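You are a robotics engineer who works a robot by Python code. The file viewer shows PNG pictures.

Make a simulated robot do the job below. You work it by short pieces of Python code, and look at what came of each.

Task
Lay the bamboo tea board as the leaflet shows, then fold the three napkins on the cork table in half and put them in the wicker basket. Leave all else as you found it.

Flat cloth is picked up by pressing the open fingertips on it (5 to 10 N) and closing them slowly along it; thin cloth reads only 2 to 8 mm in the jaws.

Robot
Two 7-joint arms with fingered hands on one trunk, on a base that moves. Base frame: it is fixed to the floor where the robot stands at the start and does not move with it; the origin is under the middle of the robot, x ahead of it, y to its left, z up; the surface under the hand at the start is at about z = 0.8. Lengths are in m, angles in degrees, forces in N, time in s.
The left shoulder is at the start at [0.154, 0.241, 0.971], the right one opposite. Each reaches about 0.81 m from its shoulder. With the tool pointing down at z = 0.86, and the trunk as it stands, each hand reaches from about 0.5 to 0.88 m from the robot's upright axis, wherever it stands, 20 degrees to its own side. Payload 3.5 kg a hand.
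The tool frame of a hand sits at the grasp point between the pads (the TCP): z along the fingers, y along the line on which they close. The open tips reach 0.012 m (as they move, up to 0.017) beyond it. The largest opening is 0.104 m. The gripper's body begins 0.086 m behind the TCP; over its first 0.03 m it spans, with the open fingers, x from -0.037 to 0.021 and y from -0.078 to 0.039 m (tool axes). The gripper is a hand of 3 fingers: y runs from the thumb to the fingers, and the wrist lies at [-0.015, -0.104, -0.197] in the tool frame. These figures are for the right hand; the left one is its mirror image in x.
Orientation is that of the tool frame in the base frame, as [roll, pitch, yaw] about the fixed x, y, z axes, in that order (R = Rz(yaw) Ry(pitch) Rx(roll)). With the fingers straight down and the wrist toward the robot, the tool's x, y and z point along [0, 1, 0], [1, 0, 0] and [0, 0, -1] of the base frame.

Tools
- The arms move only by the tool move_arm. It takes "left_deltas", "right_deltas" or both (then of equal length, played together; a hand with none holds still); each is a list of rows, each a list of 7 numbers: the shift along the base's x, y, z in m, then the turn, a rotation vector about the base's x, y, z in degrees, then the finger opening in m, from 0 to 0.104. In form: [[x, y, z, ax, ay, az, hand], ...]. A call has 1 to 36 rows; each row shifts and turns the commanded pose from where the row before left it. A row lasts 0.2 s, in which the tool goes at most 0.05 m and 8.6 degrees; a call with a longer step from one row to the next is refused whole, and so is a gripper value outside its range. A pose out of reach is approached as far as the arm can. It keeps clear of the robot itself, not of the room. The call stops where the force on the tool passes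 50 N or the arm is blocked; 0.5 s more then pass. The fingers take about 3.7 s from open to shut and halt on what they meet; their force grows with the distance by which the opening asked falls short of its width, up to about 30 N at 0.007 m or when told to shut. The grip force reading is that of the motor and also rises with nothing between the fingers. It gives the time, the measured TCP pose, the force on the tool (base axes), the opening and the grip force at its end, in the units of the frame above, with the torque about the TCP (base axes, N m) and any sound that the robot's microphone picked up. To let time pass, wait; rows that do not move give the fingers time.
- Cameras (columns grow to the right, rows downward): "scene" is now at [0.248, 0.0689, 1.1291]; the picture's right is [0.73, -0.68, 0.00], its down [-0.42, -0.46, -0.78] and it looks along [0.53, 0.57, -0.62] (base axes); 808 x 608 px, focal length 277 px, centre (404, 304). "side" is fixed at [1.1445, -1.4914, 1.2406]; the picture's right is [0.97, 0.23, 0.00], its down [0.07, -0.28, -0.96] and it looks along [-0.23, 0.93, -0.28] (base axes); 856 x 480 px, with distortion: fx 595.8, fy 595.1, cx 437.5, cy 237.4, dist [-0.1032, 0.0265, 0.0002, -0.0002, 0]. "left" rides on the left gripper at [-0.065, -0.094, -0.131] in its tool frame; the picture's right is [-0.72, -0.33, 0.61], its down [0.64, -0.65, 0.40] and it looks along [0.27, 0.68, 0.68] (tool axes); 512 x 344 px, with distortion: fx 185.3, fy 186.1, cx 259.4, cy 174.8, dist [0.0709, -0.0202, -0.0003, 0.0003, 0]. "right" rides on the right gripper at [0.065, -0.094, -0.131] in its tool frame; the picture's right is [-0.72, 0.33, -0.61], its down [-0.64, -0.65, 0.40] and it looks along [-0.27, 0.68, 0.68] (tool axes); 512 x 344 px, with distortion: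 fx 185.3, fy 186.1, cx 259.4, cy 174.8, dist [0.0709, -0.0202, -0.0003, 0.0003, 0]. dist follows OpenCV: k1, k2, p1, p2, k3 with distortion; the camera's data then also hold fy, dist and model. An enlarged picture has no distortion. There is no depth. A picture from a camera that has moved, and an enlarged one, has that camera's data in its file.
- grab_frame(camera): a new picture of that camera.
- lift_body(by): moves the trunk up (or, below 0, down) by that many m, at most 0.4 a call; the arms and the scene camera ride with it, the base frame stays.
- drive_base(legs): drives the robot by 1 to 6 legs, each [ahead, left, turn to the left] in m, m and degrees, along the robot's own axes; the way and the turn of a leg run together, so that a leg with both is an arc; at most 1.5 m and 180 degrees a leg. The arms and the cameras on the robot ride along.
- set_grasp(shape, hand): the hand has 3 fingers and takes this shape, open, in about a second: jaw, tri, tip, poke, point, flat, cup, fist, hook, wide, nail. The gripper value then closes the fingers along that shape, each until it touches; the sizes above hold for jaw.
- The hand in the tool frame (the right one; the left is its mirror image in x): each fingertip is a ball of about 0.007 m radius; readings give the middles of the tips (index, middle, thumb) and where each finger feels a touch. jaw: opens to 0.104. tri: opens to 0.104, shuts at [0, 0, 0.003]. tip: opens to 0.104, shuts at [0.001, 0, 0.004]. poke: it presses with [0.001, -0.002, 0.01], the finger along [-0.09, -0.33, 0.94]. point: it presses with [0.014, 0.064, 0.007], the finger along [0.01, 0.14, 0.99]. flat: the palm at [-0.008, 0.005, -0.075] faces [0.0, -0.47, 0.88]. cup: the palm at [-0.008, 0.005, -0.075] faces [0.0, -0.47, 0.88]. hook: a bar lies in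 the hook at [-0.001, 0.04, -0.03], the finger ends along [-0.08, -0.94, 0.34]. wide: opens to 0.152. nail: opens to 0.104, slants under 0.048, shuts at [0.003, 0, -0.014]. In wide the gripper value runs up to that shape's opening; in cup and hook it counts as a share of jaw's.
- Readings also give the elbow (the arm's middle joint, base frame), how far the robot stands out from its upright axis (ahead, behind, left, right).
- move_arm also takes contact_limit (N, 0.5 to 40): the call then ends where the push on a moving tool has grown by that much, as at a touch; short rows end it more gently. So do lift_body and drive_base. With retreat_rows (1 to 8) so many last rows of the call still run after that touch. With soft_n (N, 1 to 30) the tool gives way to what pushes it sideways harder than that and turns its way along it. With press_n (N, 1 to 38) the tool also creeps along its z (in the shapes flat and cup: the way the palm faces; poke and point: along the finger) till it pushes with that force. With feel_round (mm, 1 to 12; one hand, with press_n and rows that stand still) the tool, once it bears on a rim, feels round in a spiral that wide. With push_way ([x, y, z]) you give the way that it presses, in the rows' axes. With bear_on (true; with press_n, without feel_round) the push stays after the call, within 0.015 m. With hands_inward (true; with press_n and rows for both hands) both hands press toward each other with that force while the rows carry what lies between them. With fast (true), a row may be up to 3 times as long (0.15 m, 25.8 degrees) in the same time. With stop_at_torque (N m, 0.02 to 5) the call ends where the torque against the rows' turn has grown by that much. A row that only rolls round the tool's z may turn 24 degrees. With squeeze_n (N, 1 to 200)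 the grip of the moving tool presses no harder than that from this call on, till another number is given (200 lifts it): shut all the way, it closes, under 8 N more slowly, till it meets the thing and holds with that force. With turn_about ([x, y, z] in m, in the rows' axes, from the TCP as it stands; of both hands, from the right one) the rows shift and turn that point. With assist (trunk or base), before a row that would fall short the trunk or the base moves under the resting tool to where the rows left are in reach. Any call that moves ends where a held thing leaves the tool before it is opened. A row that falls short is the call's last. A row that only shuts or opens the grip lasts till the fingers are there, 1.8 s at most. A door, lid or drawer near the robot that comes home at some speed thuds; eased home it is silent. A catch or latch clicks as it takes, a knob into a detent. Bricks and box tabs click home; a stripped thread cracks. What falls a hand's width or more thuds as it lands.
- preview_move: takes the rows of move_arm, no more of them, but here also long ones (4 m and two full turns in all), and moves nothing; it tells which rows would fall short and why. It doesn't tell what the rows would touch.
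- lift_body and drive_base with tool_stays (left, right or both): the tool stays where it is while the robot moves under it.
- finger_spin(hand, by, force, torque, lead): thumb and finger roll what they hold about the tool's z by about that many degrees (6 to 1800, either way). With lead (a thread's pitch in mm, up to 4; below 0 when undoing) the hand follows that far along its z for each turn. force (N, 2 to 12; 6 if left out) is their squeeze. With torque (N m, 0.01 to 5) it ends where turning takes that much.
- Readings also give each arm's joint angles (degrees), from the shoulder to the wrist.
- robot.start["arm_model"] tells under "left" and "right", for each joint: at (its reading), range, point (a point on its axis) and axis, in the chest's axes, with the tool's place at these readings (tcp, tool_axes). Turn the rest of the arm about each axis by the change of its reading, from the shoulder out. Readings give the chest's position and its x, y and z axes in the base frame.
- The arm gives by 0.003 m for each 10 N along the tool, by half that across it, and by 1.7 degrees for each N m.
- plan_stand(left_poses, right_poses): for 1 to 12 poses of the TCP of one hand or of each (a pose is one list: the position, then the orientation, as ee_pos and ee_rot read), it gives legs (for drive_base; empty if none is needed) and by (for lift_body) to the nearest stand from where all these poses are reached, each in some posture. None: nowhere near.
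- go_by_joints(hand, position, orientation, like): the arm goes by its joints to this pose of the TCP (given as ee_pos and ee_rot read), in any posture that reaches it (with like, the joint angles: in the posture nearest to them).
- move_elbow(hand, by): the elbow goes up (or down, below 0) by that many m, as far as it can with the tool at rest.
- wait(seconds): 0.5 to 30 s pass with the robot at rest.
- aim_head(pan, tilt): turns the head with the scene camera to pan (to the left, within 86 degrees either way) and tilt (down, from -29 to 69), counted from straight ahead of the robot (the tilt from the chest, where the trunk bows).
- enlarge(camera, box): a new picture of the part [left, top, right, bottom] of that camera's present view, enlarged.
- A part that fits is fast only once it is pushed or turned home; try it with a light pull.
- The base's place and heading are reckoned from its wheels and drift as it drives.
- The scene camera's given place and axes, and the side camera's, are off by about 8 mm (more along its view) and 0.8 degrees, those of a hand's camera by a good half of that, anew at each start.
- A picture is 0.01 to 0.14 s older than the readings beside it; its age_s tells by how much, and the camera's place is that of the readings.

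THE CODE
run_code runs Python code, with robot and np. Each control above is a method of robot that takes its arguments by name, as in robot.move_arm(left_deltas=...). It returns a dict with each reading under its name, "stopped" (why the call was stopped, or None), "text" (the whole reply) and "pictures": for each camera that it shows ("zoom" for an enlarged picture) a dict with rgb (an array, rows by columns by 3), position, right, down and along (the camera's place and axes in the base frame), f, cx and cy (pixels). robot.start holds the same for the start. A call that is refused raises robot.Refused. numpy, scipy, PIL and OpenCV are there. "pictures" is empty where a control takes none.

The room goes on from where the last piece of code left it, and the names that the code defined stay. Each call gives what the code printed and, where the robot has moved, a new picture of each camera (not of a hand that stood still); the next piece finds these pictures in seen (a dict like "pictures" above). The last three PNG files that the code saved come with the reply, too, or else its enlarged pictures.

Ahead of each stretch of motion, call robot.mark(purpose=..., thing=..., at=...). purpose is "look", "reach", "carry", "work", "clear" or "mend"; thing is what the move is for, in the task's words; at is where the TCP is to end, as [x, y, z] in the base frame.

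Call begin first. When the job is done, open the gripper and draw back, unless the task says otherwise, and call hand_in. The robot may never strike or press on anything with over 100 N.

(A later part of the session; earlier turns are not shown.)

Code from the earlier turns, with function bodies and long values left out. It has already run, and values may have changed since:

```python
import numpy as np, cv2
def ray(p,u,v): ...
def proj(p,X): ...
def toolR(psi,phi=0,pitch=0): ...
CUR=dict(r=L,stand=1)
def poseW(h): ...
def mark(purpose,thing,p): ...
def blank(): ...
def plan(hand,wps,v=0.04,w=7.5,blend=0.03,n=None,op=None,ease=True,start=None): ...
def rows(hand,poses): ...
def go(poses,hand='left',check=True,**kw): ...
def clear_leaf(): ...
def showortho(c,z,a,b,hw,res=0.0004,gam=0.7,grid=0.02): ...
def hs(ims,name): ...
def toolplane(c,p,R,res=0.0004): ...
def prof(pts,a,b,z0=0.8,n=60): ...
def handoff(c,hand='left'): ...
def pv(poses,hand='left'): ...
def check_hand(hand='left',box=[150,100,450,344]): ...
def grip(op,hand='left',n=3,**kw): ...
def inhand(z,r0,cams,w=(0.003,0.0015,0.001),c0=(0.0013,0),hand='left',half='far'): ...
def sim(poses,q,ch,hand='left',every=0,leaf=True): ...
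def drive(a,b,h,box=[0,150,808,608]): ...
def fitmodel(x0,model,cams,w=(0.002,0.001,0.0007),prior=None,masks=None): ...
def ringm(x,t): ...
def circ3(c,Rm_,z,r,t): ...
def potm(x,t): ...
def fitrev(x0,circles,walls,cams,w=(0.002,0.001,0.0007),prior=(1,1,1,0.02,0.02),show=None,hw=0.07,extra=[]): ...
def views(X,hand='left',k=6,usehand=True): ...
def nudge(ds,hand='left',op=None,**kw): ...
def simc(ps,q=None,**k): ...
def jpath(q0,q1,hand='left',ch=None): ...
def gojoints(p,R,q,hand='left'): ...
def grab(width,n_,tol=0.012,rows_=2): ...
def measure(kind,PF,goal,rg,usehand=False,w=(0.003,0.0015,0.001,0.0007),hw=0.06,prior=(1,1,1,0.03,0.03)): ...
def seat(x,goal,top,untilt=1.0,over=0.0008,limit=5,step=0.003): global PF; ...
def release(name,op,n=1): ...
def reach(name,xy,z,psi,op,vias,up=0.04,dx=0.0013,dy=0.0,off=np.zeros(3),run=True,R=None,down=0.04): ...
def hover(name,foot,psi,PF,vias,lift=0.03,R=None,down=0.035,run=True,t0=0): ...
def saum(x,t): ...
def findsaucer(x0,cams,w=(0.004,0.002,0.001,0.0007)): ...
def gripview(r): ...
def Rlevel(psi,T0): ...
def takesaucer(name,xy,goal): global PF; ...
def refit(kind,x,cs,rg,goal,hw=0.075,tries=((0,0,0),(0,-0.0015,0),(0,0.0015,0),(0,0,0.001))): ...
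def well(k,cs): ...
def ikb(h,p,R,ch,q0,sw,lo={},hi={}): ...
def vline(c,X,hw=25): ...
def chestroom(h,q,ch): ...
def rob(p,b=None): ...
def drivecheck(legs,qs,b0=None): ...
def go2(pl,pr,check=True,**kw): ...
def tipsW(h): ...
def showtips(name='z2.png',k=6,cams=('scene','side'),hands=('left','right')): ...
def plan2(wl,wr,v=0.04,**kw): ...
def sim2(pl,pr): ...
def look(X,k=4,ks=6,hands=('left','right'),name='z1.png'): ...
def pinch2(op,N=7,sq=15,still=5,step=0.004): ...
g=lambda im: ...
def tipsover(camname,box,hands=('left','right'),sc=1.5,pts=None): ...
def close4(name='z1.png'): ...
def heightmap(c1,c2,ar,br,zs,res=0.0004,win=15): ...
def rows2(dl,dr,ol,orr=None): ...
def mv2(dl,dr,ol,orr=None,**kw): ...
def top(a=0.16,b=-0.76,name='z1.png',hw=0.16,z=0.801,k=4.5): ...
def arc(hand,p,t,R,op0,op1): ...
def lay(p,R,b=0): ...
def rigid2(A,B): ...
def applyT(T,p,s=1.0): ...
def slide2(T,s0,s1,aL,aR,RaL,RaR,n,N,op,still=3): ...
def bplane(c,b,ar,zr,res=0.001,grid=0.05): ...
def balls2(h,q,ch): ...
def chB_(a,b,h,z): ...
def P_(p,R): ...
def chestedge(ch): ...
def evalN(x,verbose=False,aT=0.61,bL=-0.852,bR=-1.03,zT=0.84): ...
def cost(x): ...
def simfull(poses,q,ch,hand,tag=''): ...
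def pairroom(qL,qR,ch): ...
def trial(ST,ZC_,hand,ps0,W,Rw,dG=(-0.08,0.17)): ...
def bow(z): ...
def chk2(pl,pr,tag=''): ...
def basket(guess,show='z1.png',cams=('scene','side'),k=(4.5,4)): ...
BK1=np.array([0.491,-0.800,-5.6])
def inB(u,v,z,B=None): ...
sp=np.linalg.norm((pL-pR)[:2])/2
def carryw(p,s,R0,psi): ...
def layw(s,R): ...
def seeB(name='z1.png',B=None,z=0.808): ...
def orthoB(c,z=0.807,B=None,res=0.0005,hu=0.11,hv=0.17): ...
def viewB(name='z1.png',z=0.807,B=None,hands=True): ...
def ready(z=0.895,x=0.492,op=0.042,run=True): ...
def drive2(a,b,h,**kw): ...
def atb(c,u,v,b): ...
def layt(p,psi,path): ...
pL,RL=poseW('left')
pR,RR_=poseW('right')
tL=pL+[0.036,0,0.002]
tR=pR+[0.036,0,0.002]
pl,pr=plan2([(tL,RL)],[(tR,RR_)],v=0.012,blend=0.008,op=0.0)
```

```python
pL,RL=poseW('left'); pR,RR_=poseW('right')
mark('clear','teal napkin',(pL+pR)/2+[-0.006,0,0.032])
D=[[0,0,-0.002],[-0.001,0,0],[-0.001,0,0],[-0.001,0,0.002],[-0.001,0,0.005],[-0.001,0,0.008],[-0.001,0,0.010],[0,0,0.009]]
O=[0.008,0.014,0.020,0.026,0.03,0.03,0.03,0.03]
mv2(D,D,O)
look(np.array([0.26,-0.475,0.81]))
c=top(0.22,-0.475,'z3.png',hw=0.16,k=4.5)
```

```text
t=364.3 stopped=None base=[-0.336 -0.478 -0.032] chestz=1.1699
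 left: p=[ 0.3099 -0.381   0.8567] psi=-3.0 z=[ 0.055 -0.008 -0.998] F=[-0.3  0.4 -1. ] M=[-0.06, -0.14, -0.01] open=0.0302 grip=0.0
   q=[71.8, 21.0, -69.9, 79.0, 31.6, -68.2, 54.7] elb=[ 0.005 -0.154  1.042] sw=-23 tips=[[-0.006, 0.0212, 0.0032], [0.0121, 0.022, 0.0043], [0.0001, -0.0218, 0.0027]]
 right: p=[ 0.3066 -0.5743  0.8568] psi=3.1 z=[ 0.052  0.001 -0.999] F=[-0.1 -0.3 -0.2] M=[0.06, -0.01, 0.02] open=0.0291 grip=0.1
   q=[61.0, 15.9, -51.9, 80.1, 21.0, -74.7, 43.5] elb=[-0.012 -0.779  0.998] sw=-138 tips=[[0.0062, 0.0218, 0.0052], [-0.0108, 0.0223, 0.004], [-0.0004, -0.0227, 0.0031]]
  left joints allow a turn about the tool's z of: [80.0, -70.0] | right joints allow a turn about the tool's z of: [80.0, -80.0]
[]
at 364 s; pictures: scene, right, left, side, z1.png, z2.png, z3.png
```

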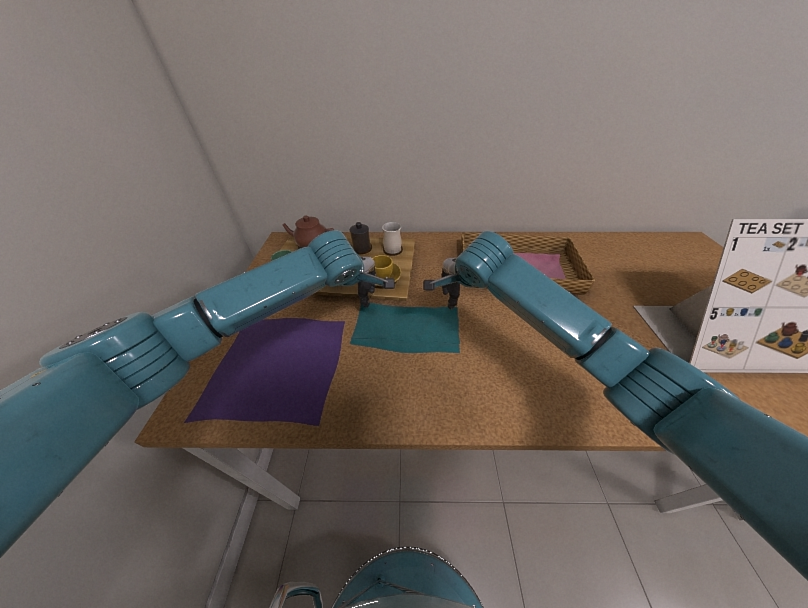

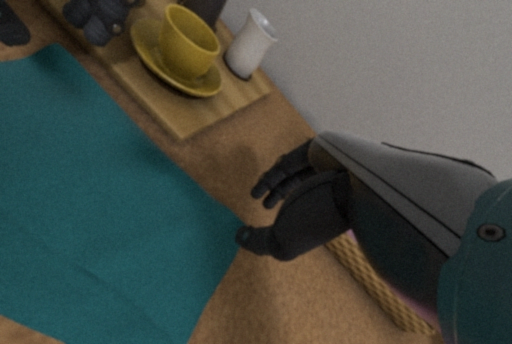

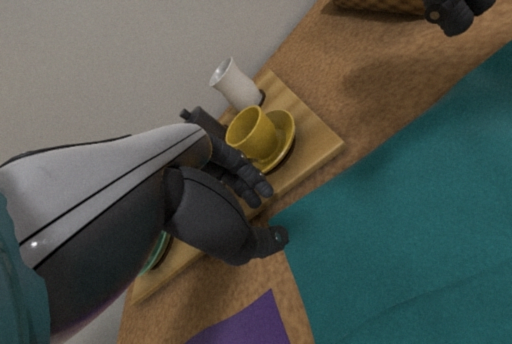

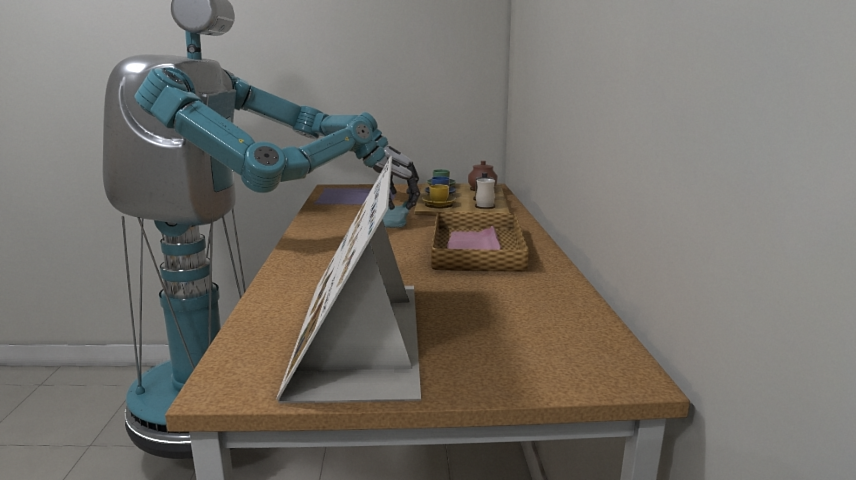

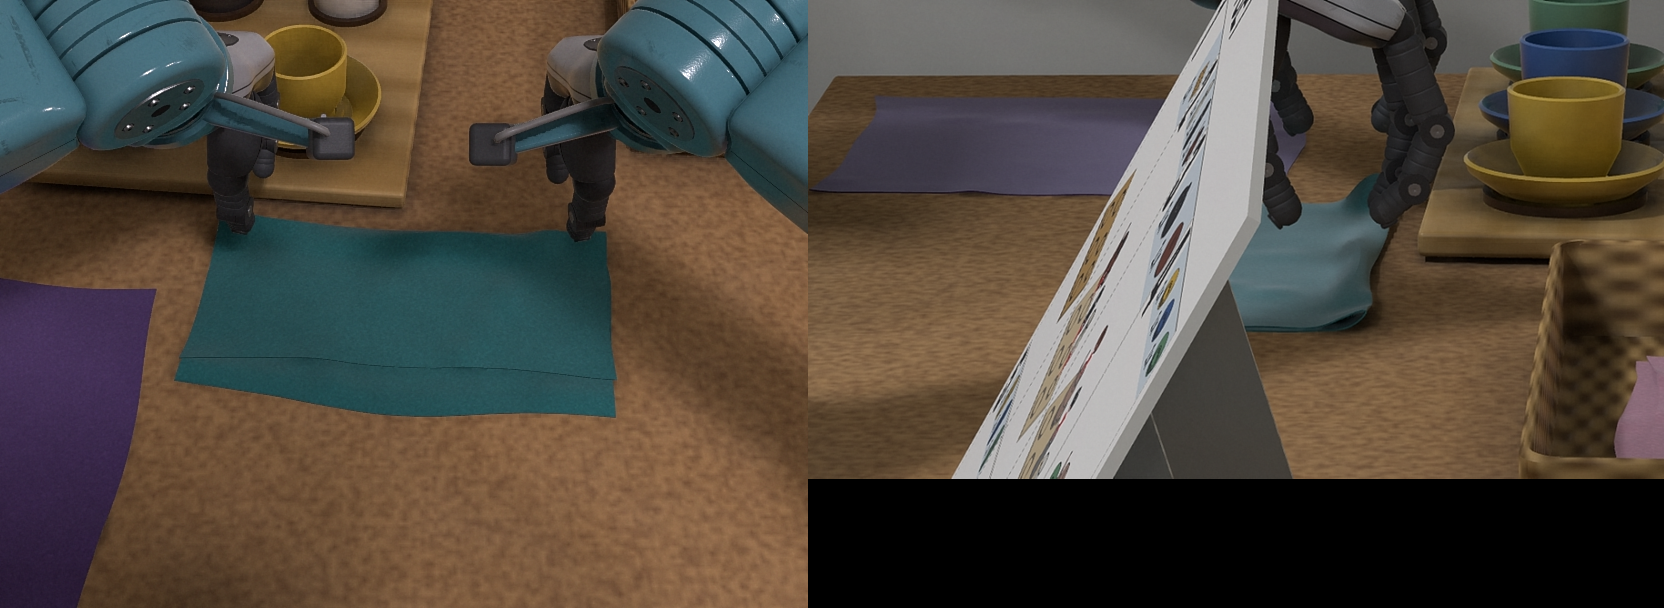

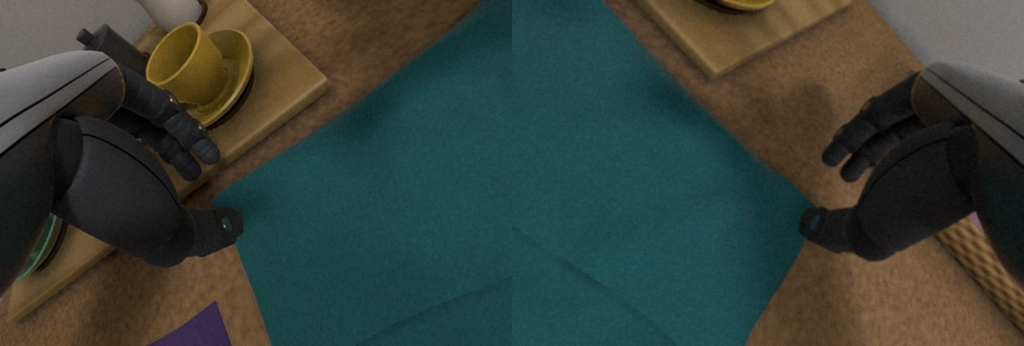

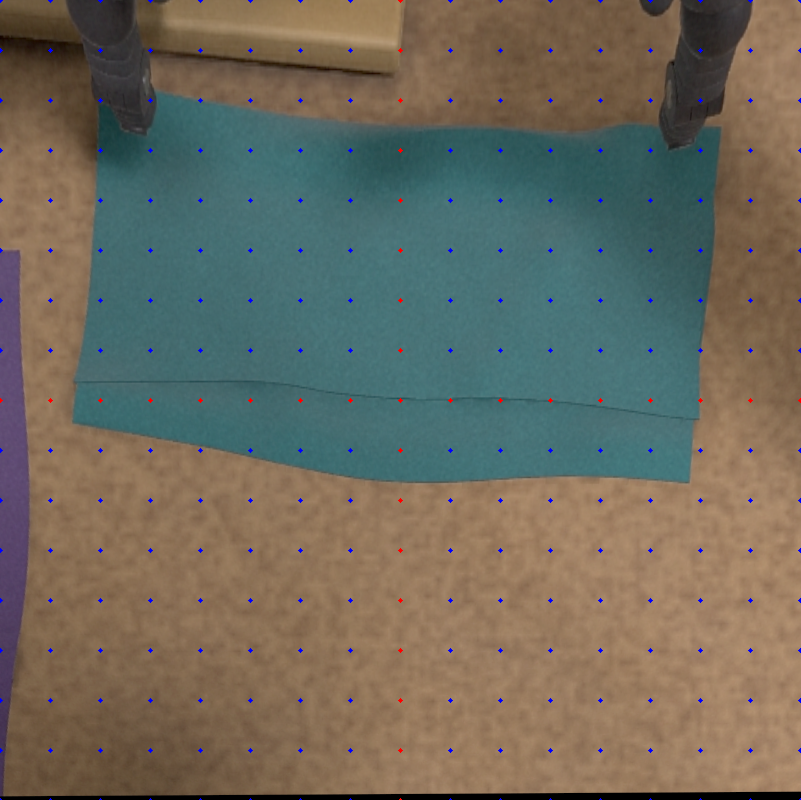

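```python
pL,RL=poseW('left'); pR,RR_=poseW('right')
aL=np.array([0.257,-0.392,0.8185]); aR=np.array([0.247,-0.562,0.8185])
RaL=toolR(-3,0,2); RaR=toolR(3,0,2)
pl,pr=plan2([(aL+[0.012,0,0.028],RaL,0.02),(aL,RaL,0.02)],[(aR+[0.012,0,0.028],RaR,0.02),(aR,RaR,0.02)],v=[0.02,0.012],blend=0.01)
chk2(pl,pr)
mark('reach','teal napkin',(aL+aR)/2)
go2(pl,pr)
mark('work','teal napkin',(aL+aR)/2+[-0.023,0,-0.002])
n=6
DL=[[0,0,0]]*3+[[-0.021/n,0,0]]*n; DR=[[0,0,0]]*3+[[-0.026/n,0.002/n,0]]*n
mv2(DL,DR,0.02,press_n=5)
look(np.array([0.25,-0.475,0.81]))
c=top(0.22,-0.475,'z3.png',hw=0.16,k=4.5)
```

```text
left q [ 66.  24. -73.  89.  26. -72.  62.] sw -23 err 0.0 leaf 0.581 chest 0.057 max b -0.079 elb z 1.017 q4 [80. 89.] q6 73
 right q [ 53.  19. -55.  92.  16. -78.  50.] sw -138 err 0.0 leaf 0.29 chest 0.044 max b -0.48 elb z 0.966 q4 [81. 92.] q6 80
  rows 7 between the arms 0.007
t=366.4 stopped=None base=[-0.336 -0.478 -0.032] chestz=1.1696
 left: p=[ 0.2572 -0.3918  0.8186] psi=-3.0 z=[ 0.037  0.002 -0.999] F=[ 0.3  0.  -0.2] M=[-0.03, 0.04, 0.01] open=0.0202 grip=0.0
   q=[65.4, 23.4, -71.8, 89.3, 25.5, -72.2, 61.7] elb=[-0.014 -0.142  1.014] sw=-24 tips=[[-0.0064, 0.0172, 0.0038], [0.0113, 0.0175, 0.0033], [0.0003, -0.0169, 0.0032]]
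 right: p=[ 0.2471 -0.5617  0.818 ] psi=3.1 z=[ 0.035  0.002 -0.999] F=[-0.4  0.3  0.1] M=[-0.02, -0.05, 0.0] open=0.0213 grip=0.1
   q=[53.1, 18.9, -55.2, 92.1, 16.2, -78.1, 50.7] elb=[-0.042 -0.794  0.967] sw=-139 tips=[[0.0062, 0.017, 0.0038], [-0.0106, 0.017, 0.0031], [-0.0004, -0.018, 0.0027]]
  left joints allow a turn about the tool's z of: [100.0, -90.0] | right joints allow a turn about the tool's z of: [100.0, -110.0]
t=368.7 stopped=None base=[-0.336 -0.478 -0.032] chestz=1.1696
 left: p=[ 0.2383 -0.392   0.8123] psi=-3.0 z=[ 0.04  -0.    -0.999] F=[ 4.2 -0.1  6.4] M=[-0.02, 0.11, 0.02] open=0.021 grip=0.0
   q=[63.2, 24.9, -72.0, 93.9, 23.2, -73.8, 63.9] elb=[-0.023 -0.135  1.006] sw=-24 tips=[[-0.0064, 0.0172, 0.0038], [0.0113, 0.0175, 0.0033], [-0.0001, -0.0165, 0.0016]]
 right: p=[ 0.2232 -0.5598  0.8133] psi=3.1 z=[ 0.038  0.004 -0.999] F=[ 3.1 -0.2  6.7] M=[-0.04, 0.12, 0.01] open=0.0218 grip=0.0
   q=[50.0, 20.4, -55.5, 97.7, 14.0, -80.3, 52.9] elb=[-0.054 -0.801  0.957] sw=-138 tips=[[0.0062, 0.017, 0.0038], [-0.0106, 0.017, 0.0031], [-0.0004, -0.018, 0.0027]]
  left_touch: [-, -, [-0.0038, -0.0192, 0.0121]] | left joints allow a turn about the tool's z of: [120.0, -100.0] | right joints allow a turn about the tool's z of: [110.0, -130.0]
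[]
at 369 s; pictures: scene, right, left, side, z1.png, z2.png, z3.png
```

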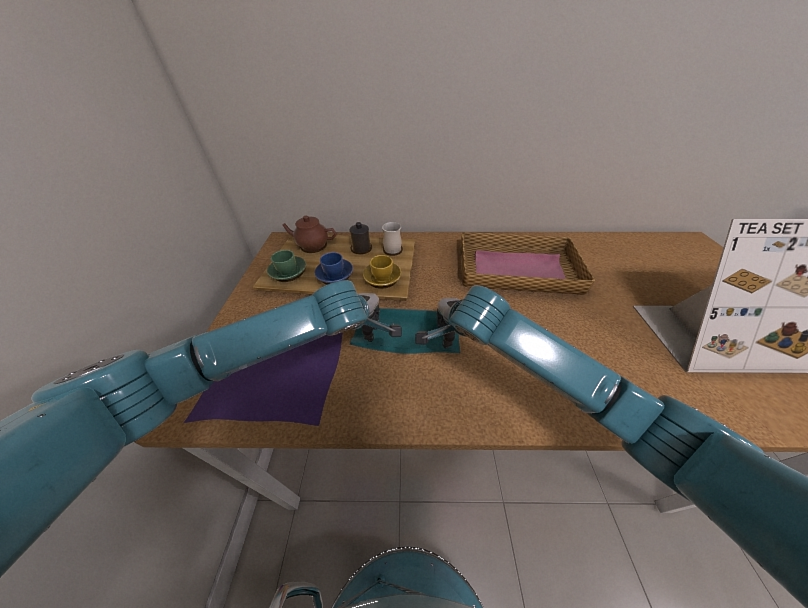

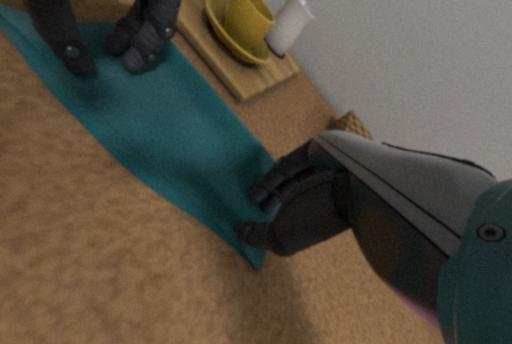

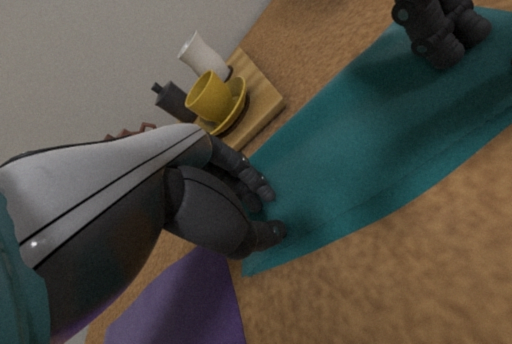

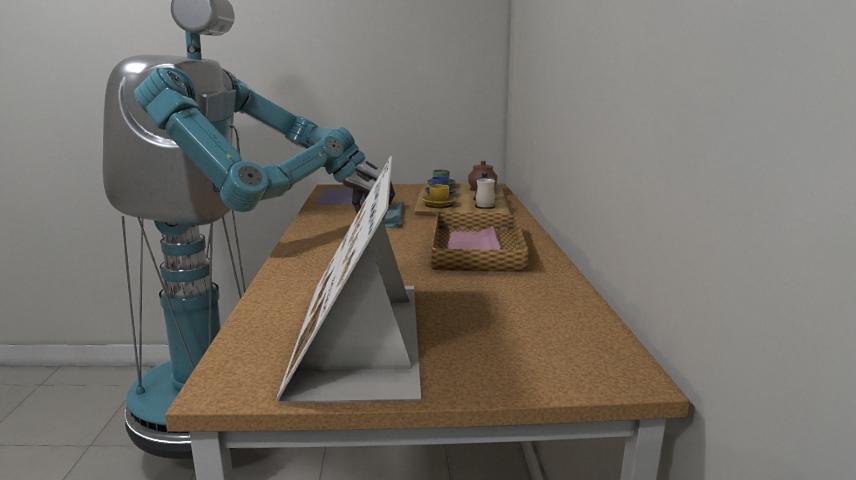

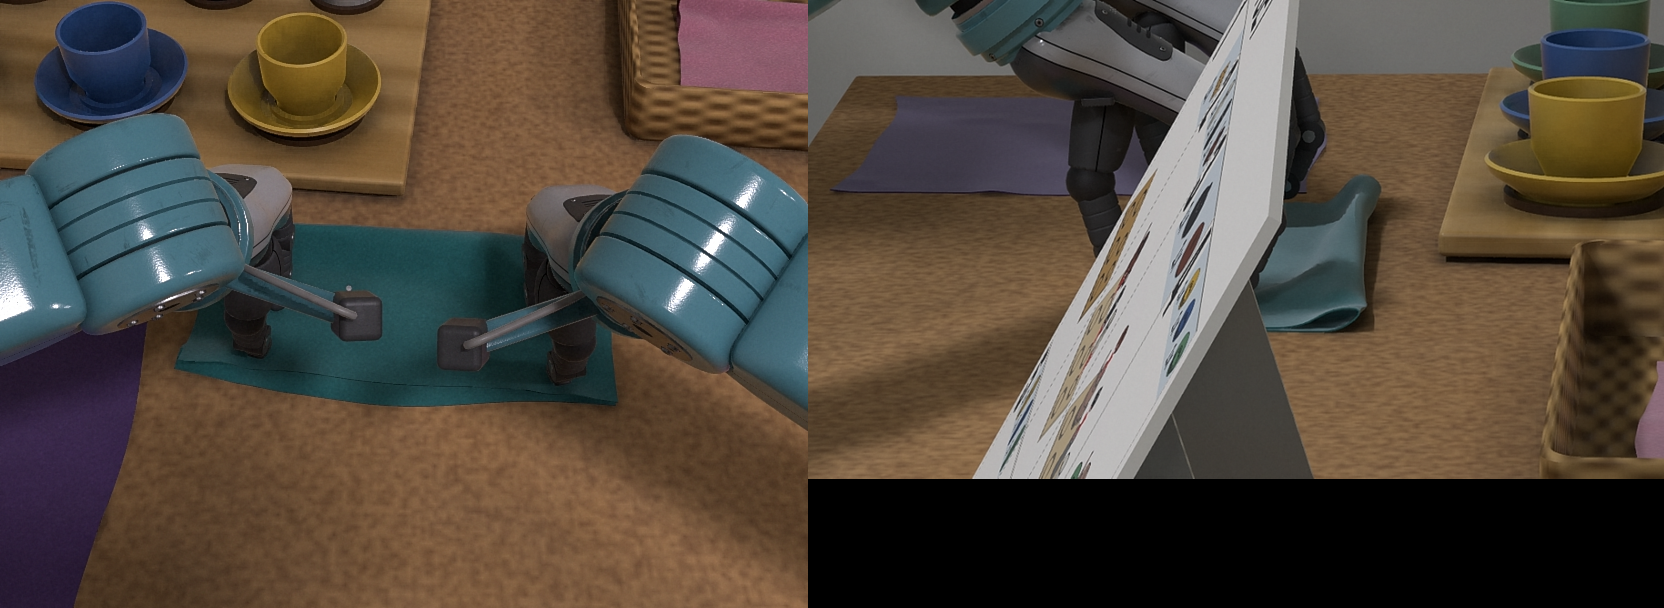

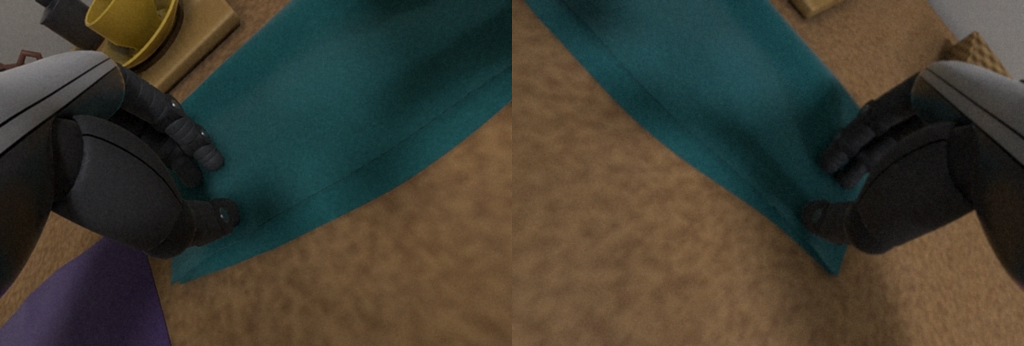

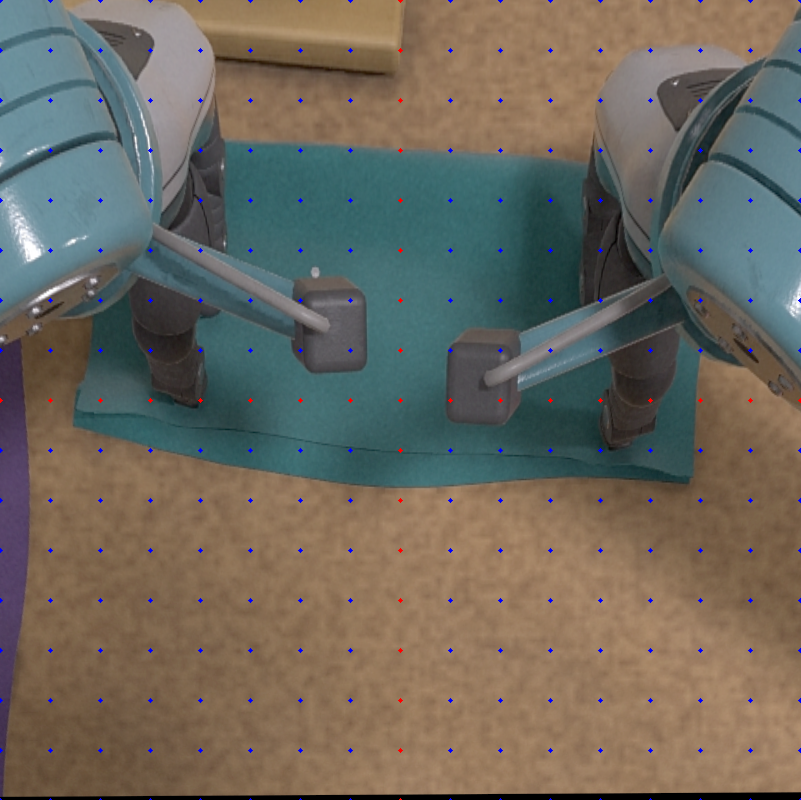

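```python
pL,RL=poseW('left'); pR,RR_=poseW('right')
mark('work','teal napkin',(pL+pR)/2+[-0.007,0,0])
D=[[-0.0035,0,0],[-0.0035,0,0],[0,0,0.003],[0,0,0.005],[0.001,0,0.008]]
mv2(D,D,0.02)
pL,RL=poseW('left'); pR,RR_=poseW('right')
hL=np.array([0.300,-0.380,0.858]); hR=np.array([0.292,-0.572,0.858])
pl,pr=plan2([(pL+[0.015,0,0.026],RL,0.022),(hL,toolR(-3,0,0),0.03)],[(pR+[0.015,0,0.026],RR_,0.022),(hR,toolR(3,0,0),0.03)],v=0.02,blend=0.012)
chk2(pl,pr)
mark('reach','teal napkin',(hL+hR)/2)
go2(pl,pr)
cs=look(np.array([0.26,-0.475,0.81]))
c=top(0.24,-0.475,'z3.png',hw=0.16,k=4.5)
```

```text
t=370.2 stopped=stopped in row 2 (right hand): the held thing left the tool; the commanded pose is now the measured one base=[-0.336 -0.478 -0.032] chestz=1.1695
 left: p=[ 0.2322 -0.3924  0.8142] psi=-3.1 z=[ 0.04  -0.002 -0.999] F=[1.7 0.2 2.1] M=[-0.07, 0.1, -0.02] open=0.0221 grip=0.2
   q=[62.8, 25.5, -71.9, 95.6, 23.0, -74.8, 64.3] elb=[-0.024 -0.133  1.005] sw=-25 tips=[[-0.0064, 0.0172, 0.0038], [0.0113, 0.0175, 0.0033], [-0.0006, -0.0252, 0.0046]]
 right: p=[ 0.2167 -0.5591  0.8142] psi=3.1 z=[ 0.035  0.002 -0.999] F=[0.9 0.3 2.1] M=[0.0, 0.02, -0.01] open=0.0216 grip=0.0
   q=[49.5, 20.6, -55.6, 99.2, 13.8, -81.5, 53.2] elb=[-0.056 -0.802  0.955] sw=-138 tips=[[0.0062, 0.017, 0.0038], [-0.0106, 0.017, 0.0031], [-0.0004, -0.0206, 0.0027]]
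  left joints allow a turn about the tool's z of: [120.0, -110.0] | right joints allow a turn about the tool's z of: [90.0, -130.0] | stopped in row 2 (right hand): the held thing left the tool; the commanded pose is now the measured one
[]
 left q [ 72.  21. -68.  79.  34. -72.  52.] sw -25 err 0.0 leaf 0.583 chest 0.056 max b -0.07 elb z 1.007 q4 [79. 96.] q6 76
 right q [ 61.  16. -51.  82.  23. -79.  43.] sw -138 err 0.0 leaf 0.287 chest 0.044 max b -0.477 elb z 0.957 q4 [82. 99.] q6 83
  rows 7 between the arms 0.006
t=372.2 stopped=None base=[-0.336 -0.478 -0.032] chestz=1.1696
 left: p=[ 0.3006 -0.3802  0.8576] psi=-3.1 z=[ 0.005 -0.    -1.   ] F=[ 0.1 -0.2 -1.4] M=[0.01, -0.09, 0.03] open=0.0291 grip=0.0
   q=[70.9, 20.5, -67.1, 79.4, 33.1, -71.7, 51.9] elb=[ 0.004 -0.156  1.038] sw=-26 tips=[[-0.006, 0.0226, 0.0042], [0.0113, 0.0221, 0.0034], [0.0001, -0.0229, 0.0031]]
 right: p=[ 0.2918 -0.5725  0.8568] psi=3.1 z=[ 0.005  0.002 -1.   ] F=[-0.5  0.   0.1] M=[0.0, -0.05, -0.01] open=0.0288 grip=0.0
   q=[60.3, 15.8, -50.7, 82.3, 22.4, -78.5, 43.0] elb=[-0.014 -0.779  0.995] sw=-137 tips=[[0.006, 0.0211, 0.0045], [-0.0107, 0.0224, 0.004], [0.0005, -0.0225, 0.0029]]
  left joints allow a turn about the tool's z of: [80.0, -70.0] | right joints allow a turn about the tool's z of: [80.0, -90.0]
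at 372 s; pictures: scene, right, left, side, z1.png, z2.png, z3.png
```

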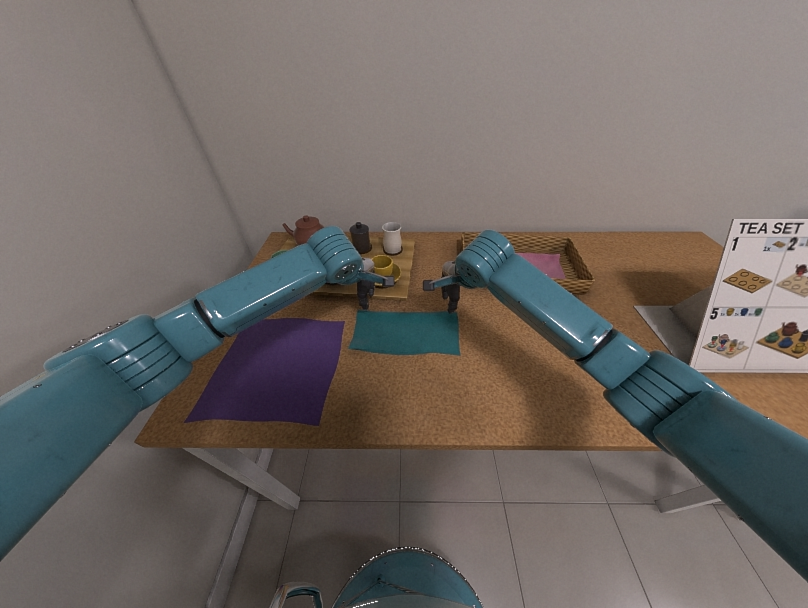

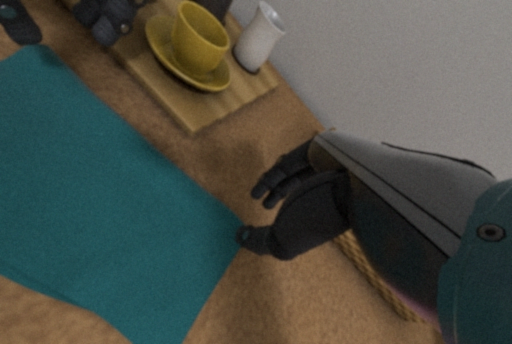

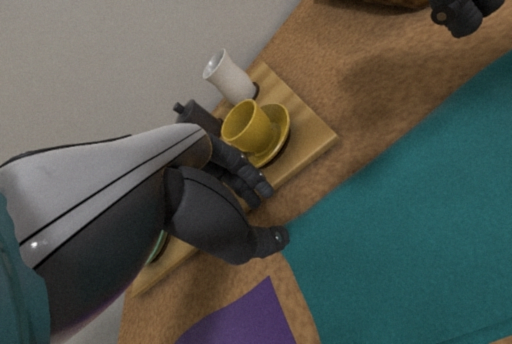

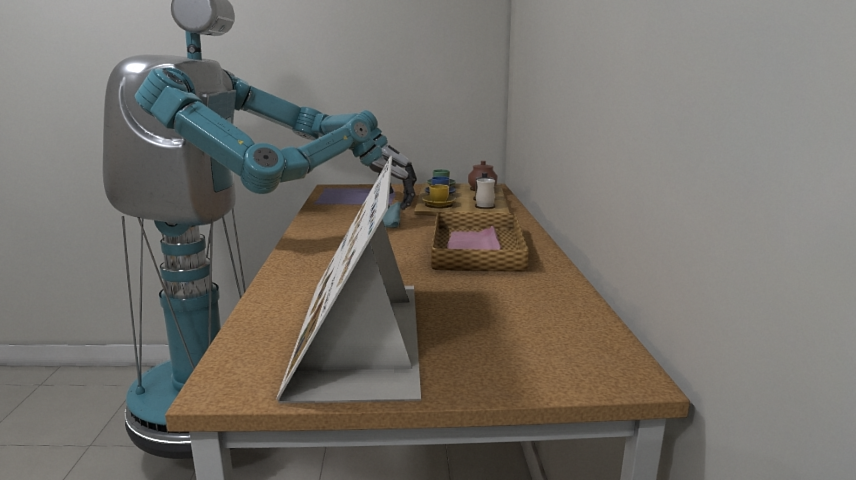

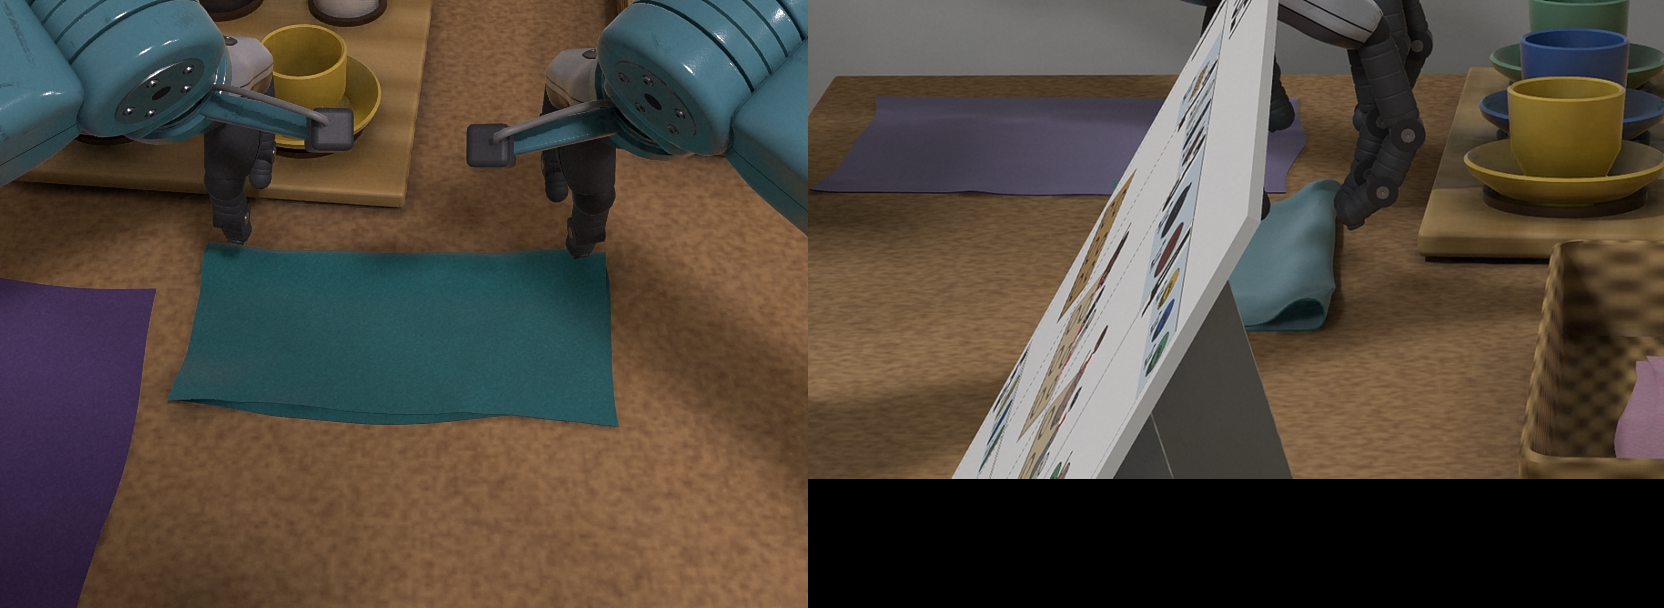

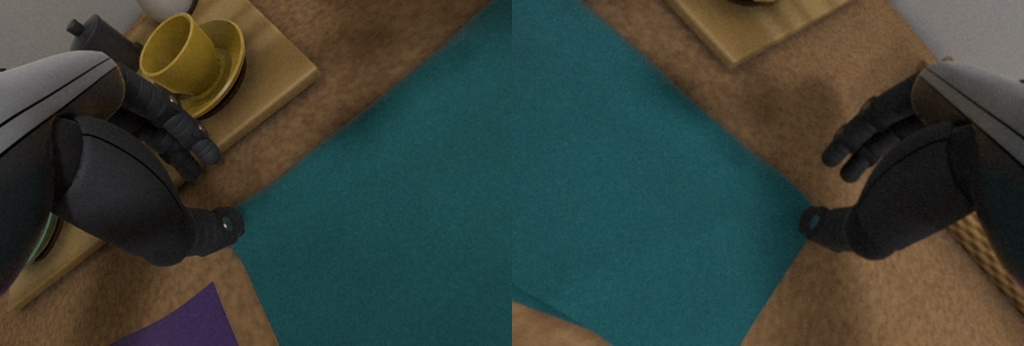

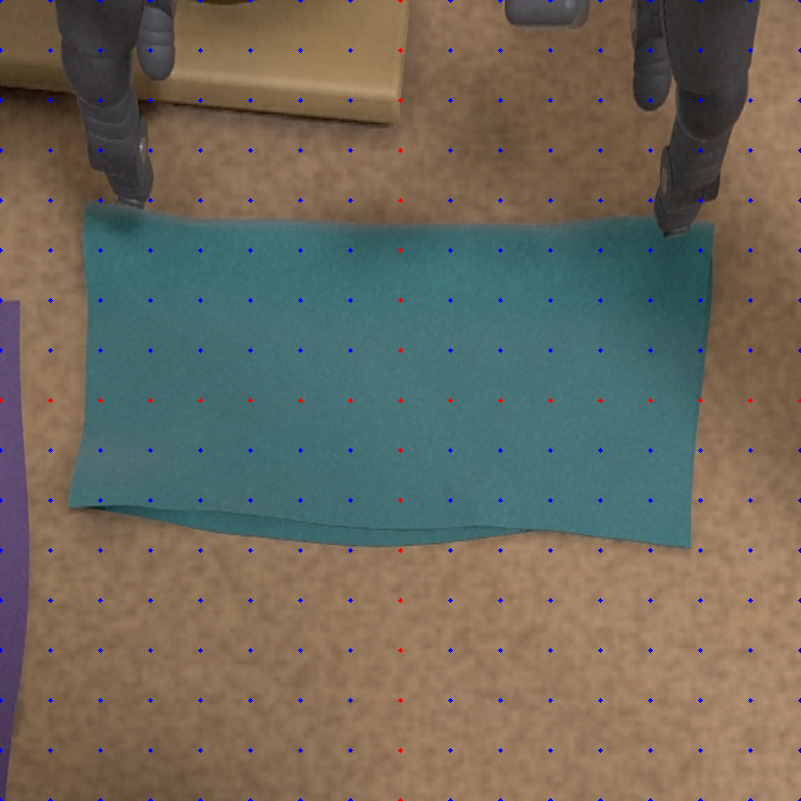

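```python
cS=cs[1]
def onb(c,u,v,b):
    o,d=ray(c,u,v); return o+d*(b-o[1])/d[1]
for nm,(u,v),b in (('R nose',(1329-808,312),-0.596),('R top',(1308-808,297),-0.596),('R bottom',(1300-808,330),-0.596),('L nose',(1340-808,190),-0.35),('L top',(1322-808,180),-0.35),('mid nose',(1336-808,255),-0.5)):
    print(nm,np.round(onb(cS,u,v,b),4))
print('scene cam',np.round(cs[0]['position'],3))
print(np.round(tipsW('left'),4),np.round(tipsW('right'),4))
# finger tip in the side picture as a check
print(proj(cS,tipsW('right'))+[808,0])
print('sp',sp,'BK1',BK1)
```

```text
R nose [ 0.3033 -0.596   0.8086]
R top [ 0.2938 -0.596   0.8158]
R bottom [ 0.2899 -0.596   0.8002]
L nose [ 0.309  -0.35    0.8084]
L top [ 0.2996 -0.35    0.8138]
mid nose [ 0.3067 -0.5     0.8112]
scene cam [-0.166 -0.474  1.31 ]
[[ 0.3229 -0.3875  0.8535]
 [ 0.3233 -0.3702  0.8543]
 [ 0.2777 -0.3789  0.8544]] [[ 0.3125 -0.5654  0.8524]
 [ 0.3147 -0.582   0.8529]
 [ 0.2693 -0.5732  0.8538]]
[[1348.0638  203.1954]
 [1353.0131  210.5376]
 [1253.9681  204.8331]]
sp 0.09515646325920278 BK1 [ 0.491 -0.8   -5.6  ]
at 372 s; pictures: none, as the robot has not moved
```

```python
tL=np.array([0.3005,-0.380,0.8165]); tR=np.array([0.2970,-0.570,0.8165])
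pl,pr=plan2([(tL,toolR(-3,0,0))],[(tR,toolR(3,0,0))],v=0.013,blend=0.008,op=0.03); chk2(pl,pr)
mark('reach','teal napkin',(tL+tR)/2)
go2(pl,pr)
close4('z3.png')
D=[[0,0,0]]*3+[[-0.001,0,0]]*5+[[0,0,0]]*2
mv2(D,D,[0.03]*3+[0.0]*7,press_n=4,squeeze_n=10)
close4('z4.png')
D=[[0,0,0.003],[0,0,0.004],[-0.001,0,0.006],[-0.001,0,0.008],[-0.002,0,0.009],[-0.002,0,0.008]]
mark('carry','teal napkin',inB(0.036,0,0.833))
mv2(D,D,0.0)
cs=look(np.array([0.26,-0.475,0.82]),hands=None)
```

```text
left q [ 68.  19. -69.  75.  31. -67.  52.] sw -26 err 0.0 leaf 0.59 chest 0.052 max b -0.095 elb z 1.023 q4 [75. 79.] q6 71
 right q [ 58.  14. -52.  76.  20. -72.  43.] sw -137 err 0.0 leaf 0.294 chest 0.039 max b -0.488 elb z 0.985 q4 [76. 82.] q6 78
  rows 5 between the arms 0.026
t=373.6 stopped=None base=[-0.336 -0.478 -0.032] chestz=1.1699
 left: p=[ 0.3007 -0.38    0.8156] psi=-3.1 z=[-0.003  0.    -1.   ] F=[-0.6 -0.1 -0.6] M=[-0.01, -0.11, 0.04] open=0.0291 grip=0.1
   q=[68.4, 19.4, -69.7, 74.7, 31.4, -66.1, 52.7] elb=[-0.001 -0.163  1.025] sw=-24 tips=[[-0.006, 0.0226, 0.0042], [0.0113, 0.0221, 0.0034], [0.0001, -0.0229, 0.0031]]
 right: p=[ 0.2975 -0.5697  0.8158] psi=3.1 z=[-0.005  0.001 -1.   ] F=[0.1 0.4 0.4] M=[-0.07, 0.03, 0.0] open=0.0288 grip=0.1
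   q=[58.2, 13.8, -51.9, 75.6, 20.4, -72.1, 42.5] elb=[-0.019 -0.768  0.985] sw=-137 tips=[[0.006, 0.0211, 0.0045], [-0.0107, 0.0224, 0.004], [0.0005, -0.0225, 0.0029]]
  left joints allow a turn about the tool's z of: [70.0, -70.0] | right joints allow a turn about the tool's z of: [70.0, -80.0]
t=376.2 stopped=None base=[-0.336 -0.478 -0.032] chestz=1.1699
 left: p=[ 0.2951 -0.3809  0.8133] psi=-2.7 z=[-0.002 -0.002 -1.   ] F=[ 0.8 -0.1  0.4] M=[-0.11, -0.07, -0.06] open=0.0 grip=10.1
   q=[67.6, 19.8, -69.6, 76.2, 30.5, -66.8, 53.9] elb=[-0.003 -0.16   1.022] sw=-25 tips=[[-0.0073, 0.001, 0.0027], [0.0119, 0.0024, 0.0045], [0.0016, -0.008, 0.0039]]
 right: p=[ 0.2918 -0.5689  0.8132] psi=3.1 z=[-0.002  0.003 -1.   ] F=[17.8  7.4  0.1] M=[0.04, 0.19, 0.05] open=0.0 grip=9.9
   q=[57.3, 14.2, -51.9, 77.1, 19.8, -72.4, 43.2] elb=[-0.023 -0.771  0.981] sw=-137 tips=[[0.0069, 0.0007, 0.0039], [-0.0113, 0.0029, 0.0035], [-0.0013, -0.0113, 0.0035]]
  left joints allow a turn about the tool's z of: [80.0, -70.0] | right joints allow a turn about the tool's z of: [70.0, -80.0]
['left_mean force: [0.6, -0.24, 3.76]', 'right_mean force: [1.05, 1.54, 3.81]']
t=378.0 stopped=None base=[-0.336 -0.478 -0.032] chestz=1.1699
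 left: p=[ 0.2893 -0.3789  0.8488] psi=-2.6 z=[-0.004 -0.002 -1.   ] F=[-0.3 -1.4 -0.4] M=[-0.05, -0.07, -0.01] open=0.0 grip=10.1
   q=[69.6, 21.6, -67.8, 81.9, 32.4, -72.4, 53.9] elb=[ 0.    -0.151  1.033] sw=-25 tips=[[-0.0078, -0.0009, 0.0027], [0.0112, 0.0027, 0.0051], [0.0034, -0.0076, 0.004]]
 right: p=[ 0.2857 -0.5688  0.8499] psi=3.1 z=[-0.002  0.002 -1.   ] F=[ 0.2  1.7 -0.7] M=[0.01, -0.02, -0.02] open=0.0 grip=10.1
   q=[59.0, 15.3, -50.4, 82.8, 21.3, -78.8, 43.2] elb=[-0.018 -0.776  0.99 ] sw=-136 tips=[[0.005, 0.0035, 0.0039], [-0.0109, 0.0018, 0.0054], [-0.0009, -0.0094, 0.0042]]
  left joints allow a turn about the tool's z of: [80.0, -80.0] | right joints allow a turn about the tool's z of: [80.0, -90.0]
[]
at 378 s; pictures: scene, right, left, side, z3.png, z4.png, z1.png
```

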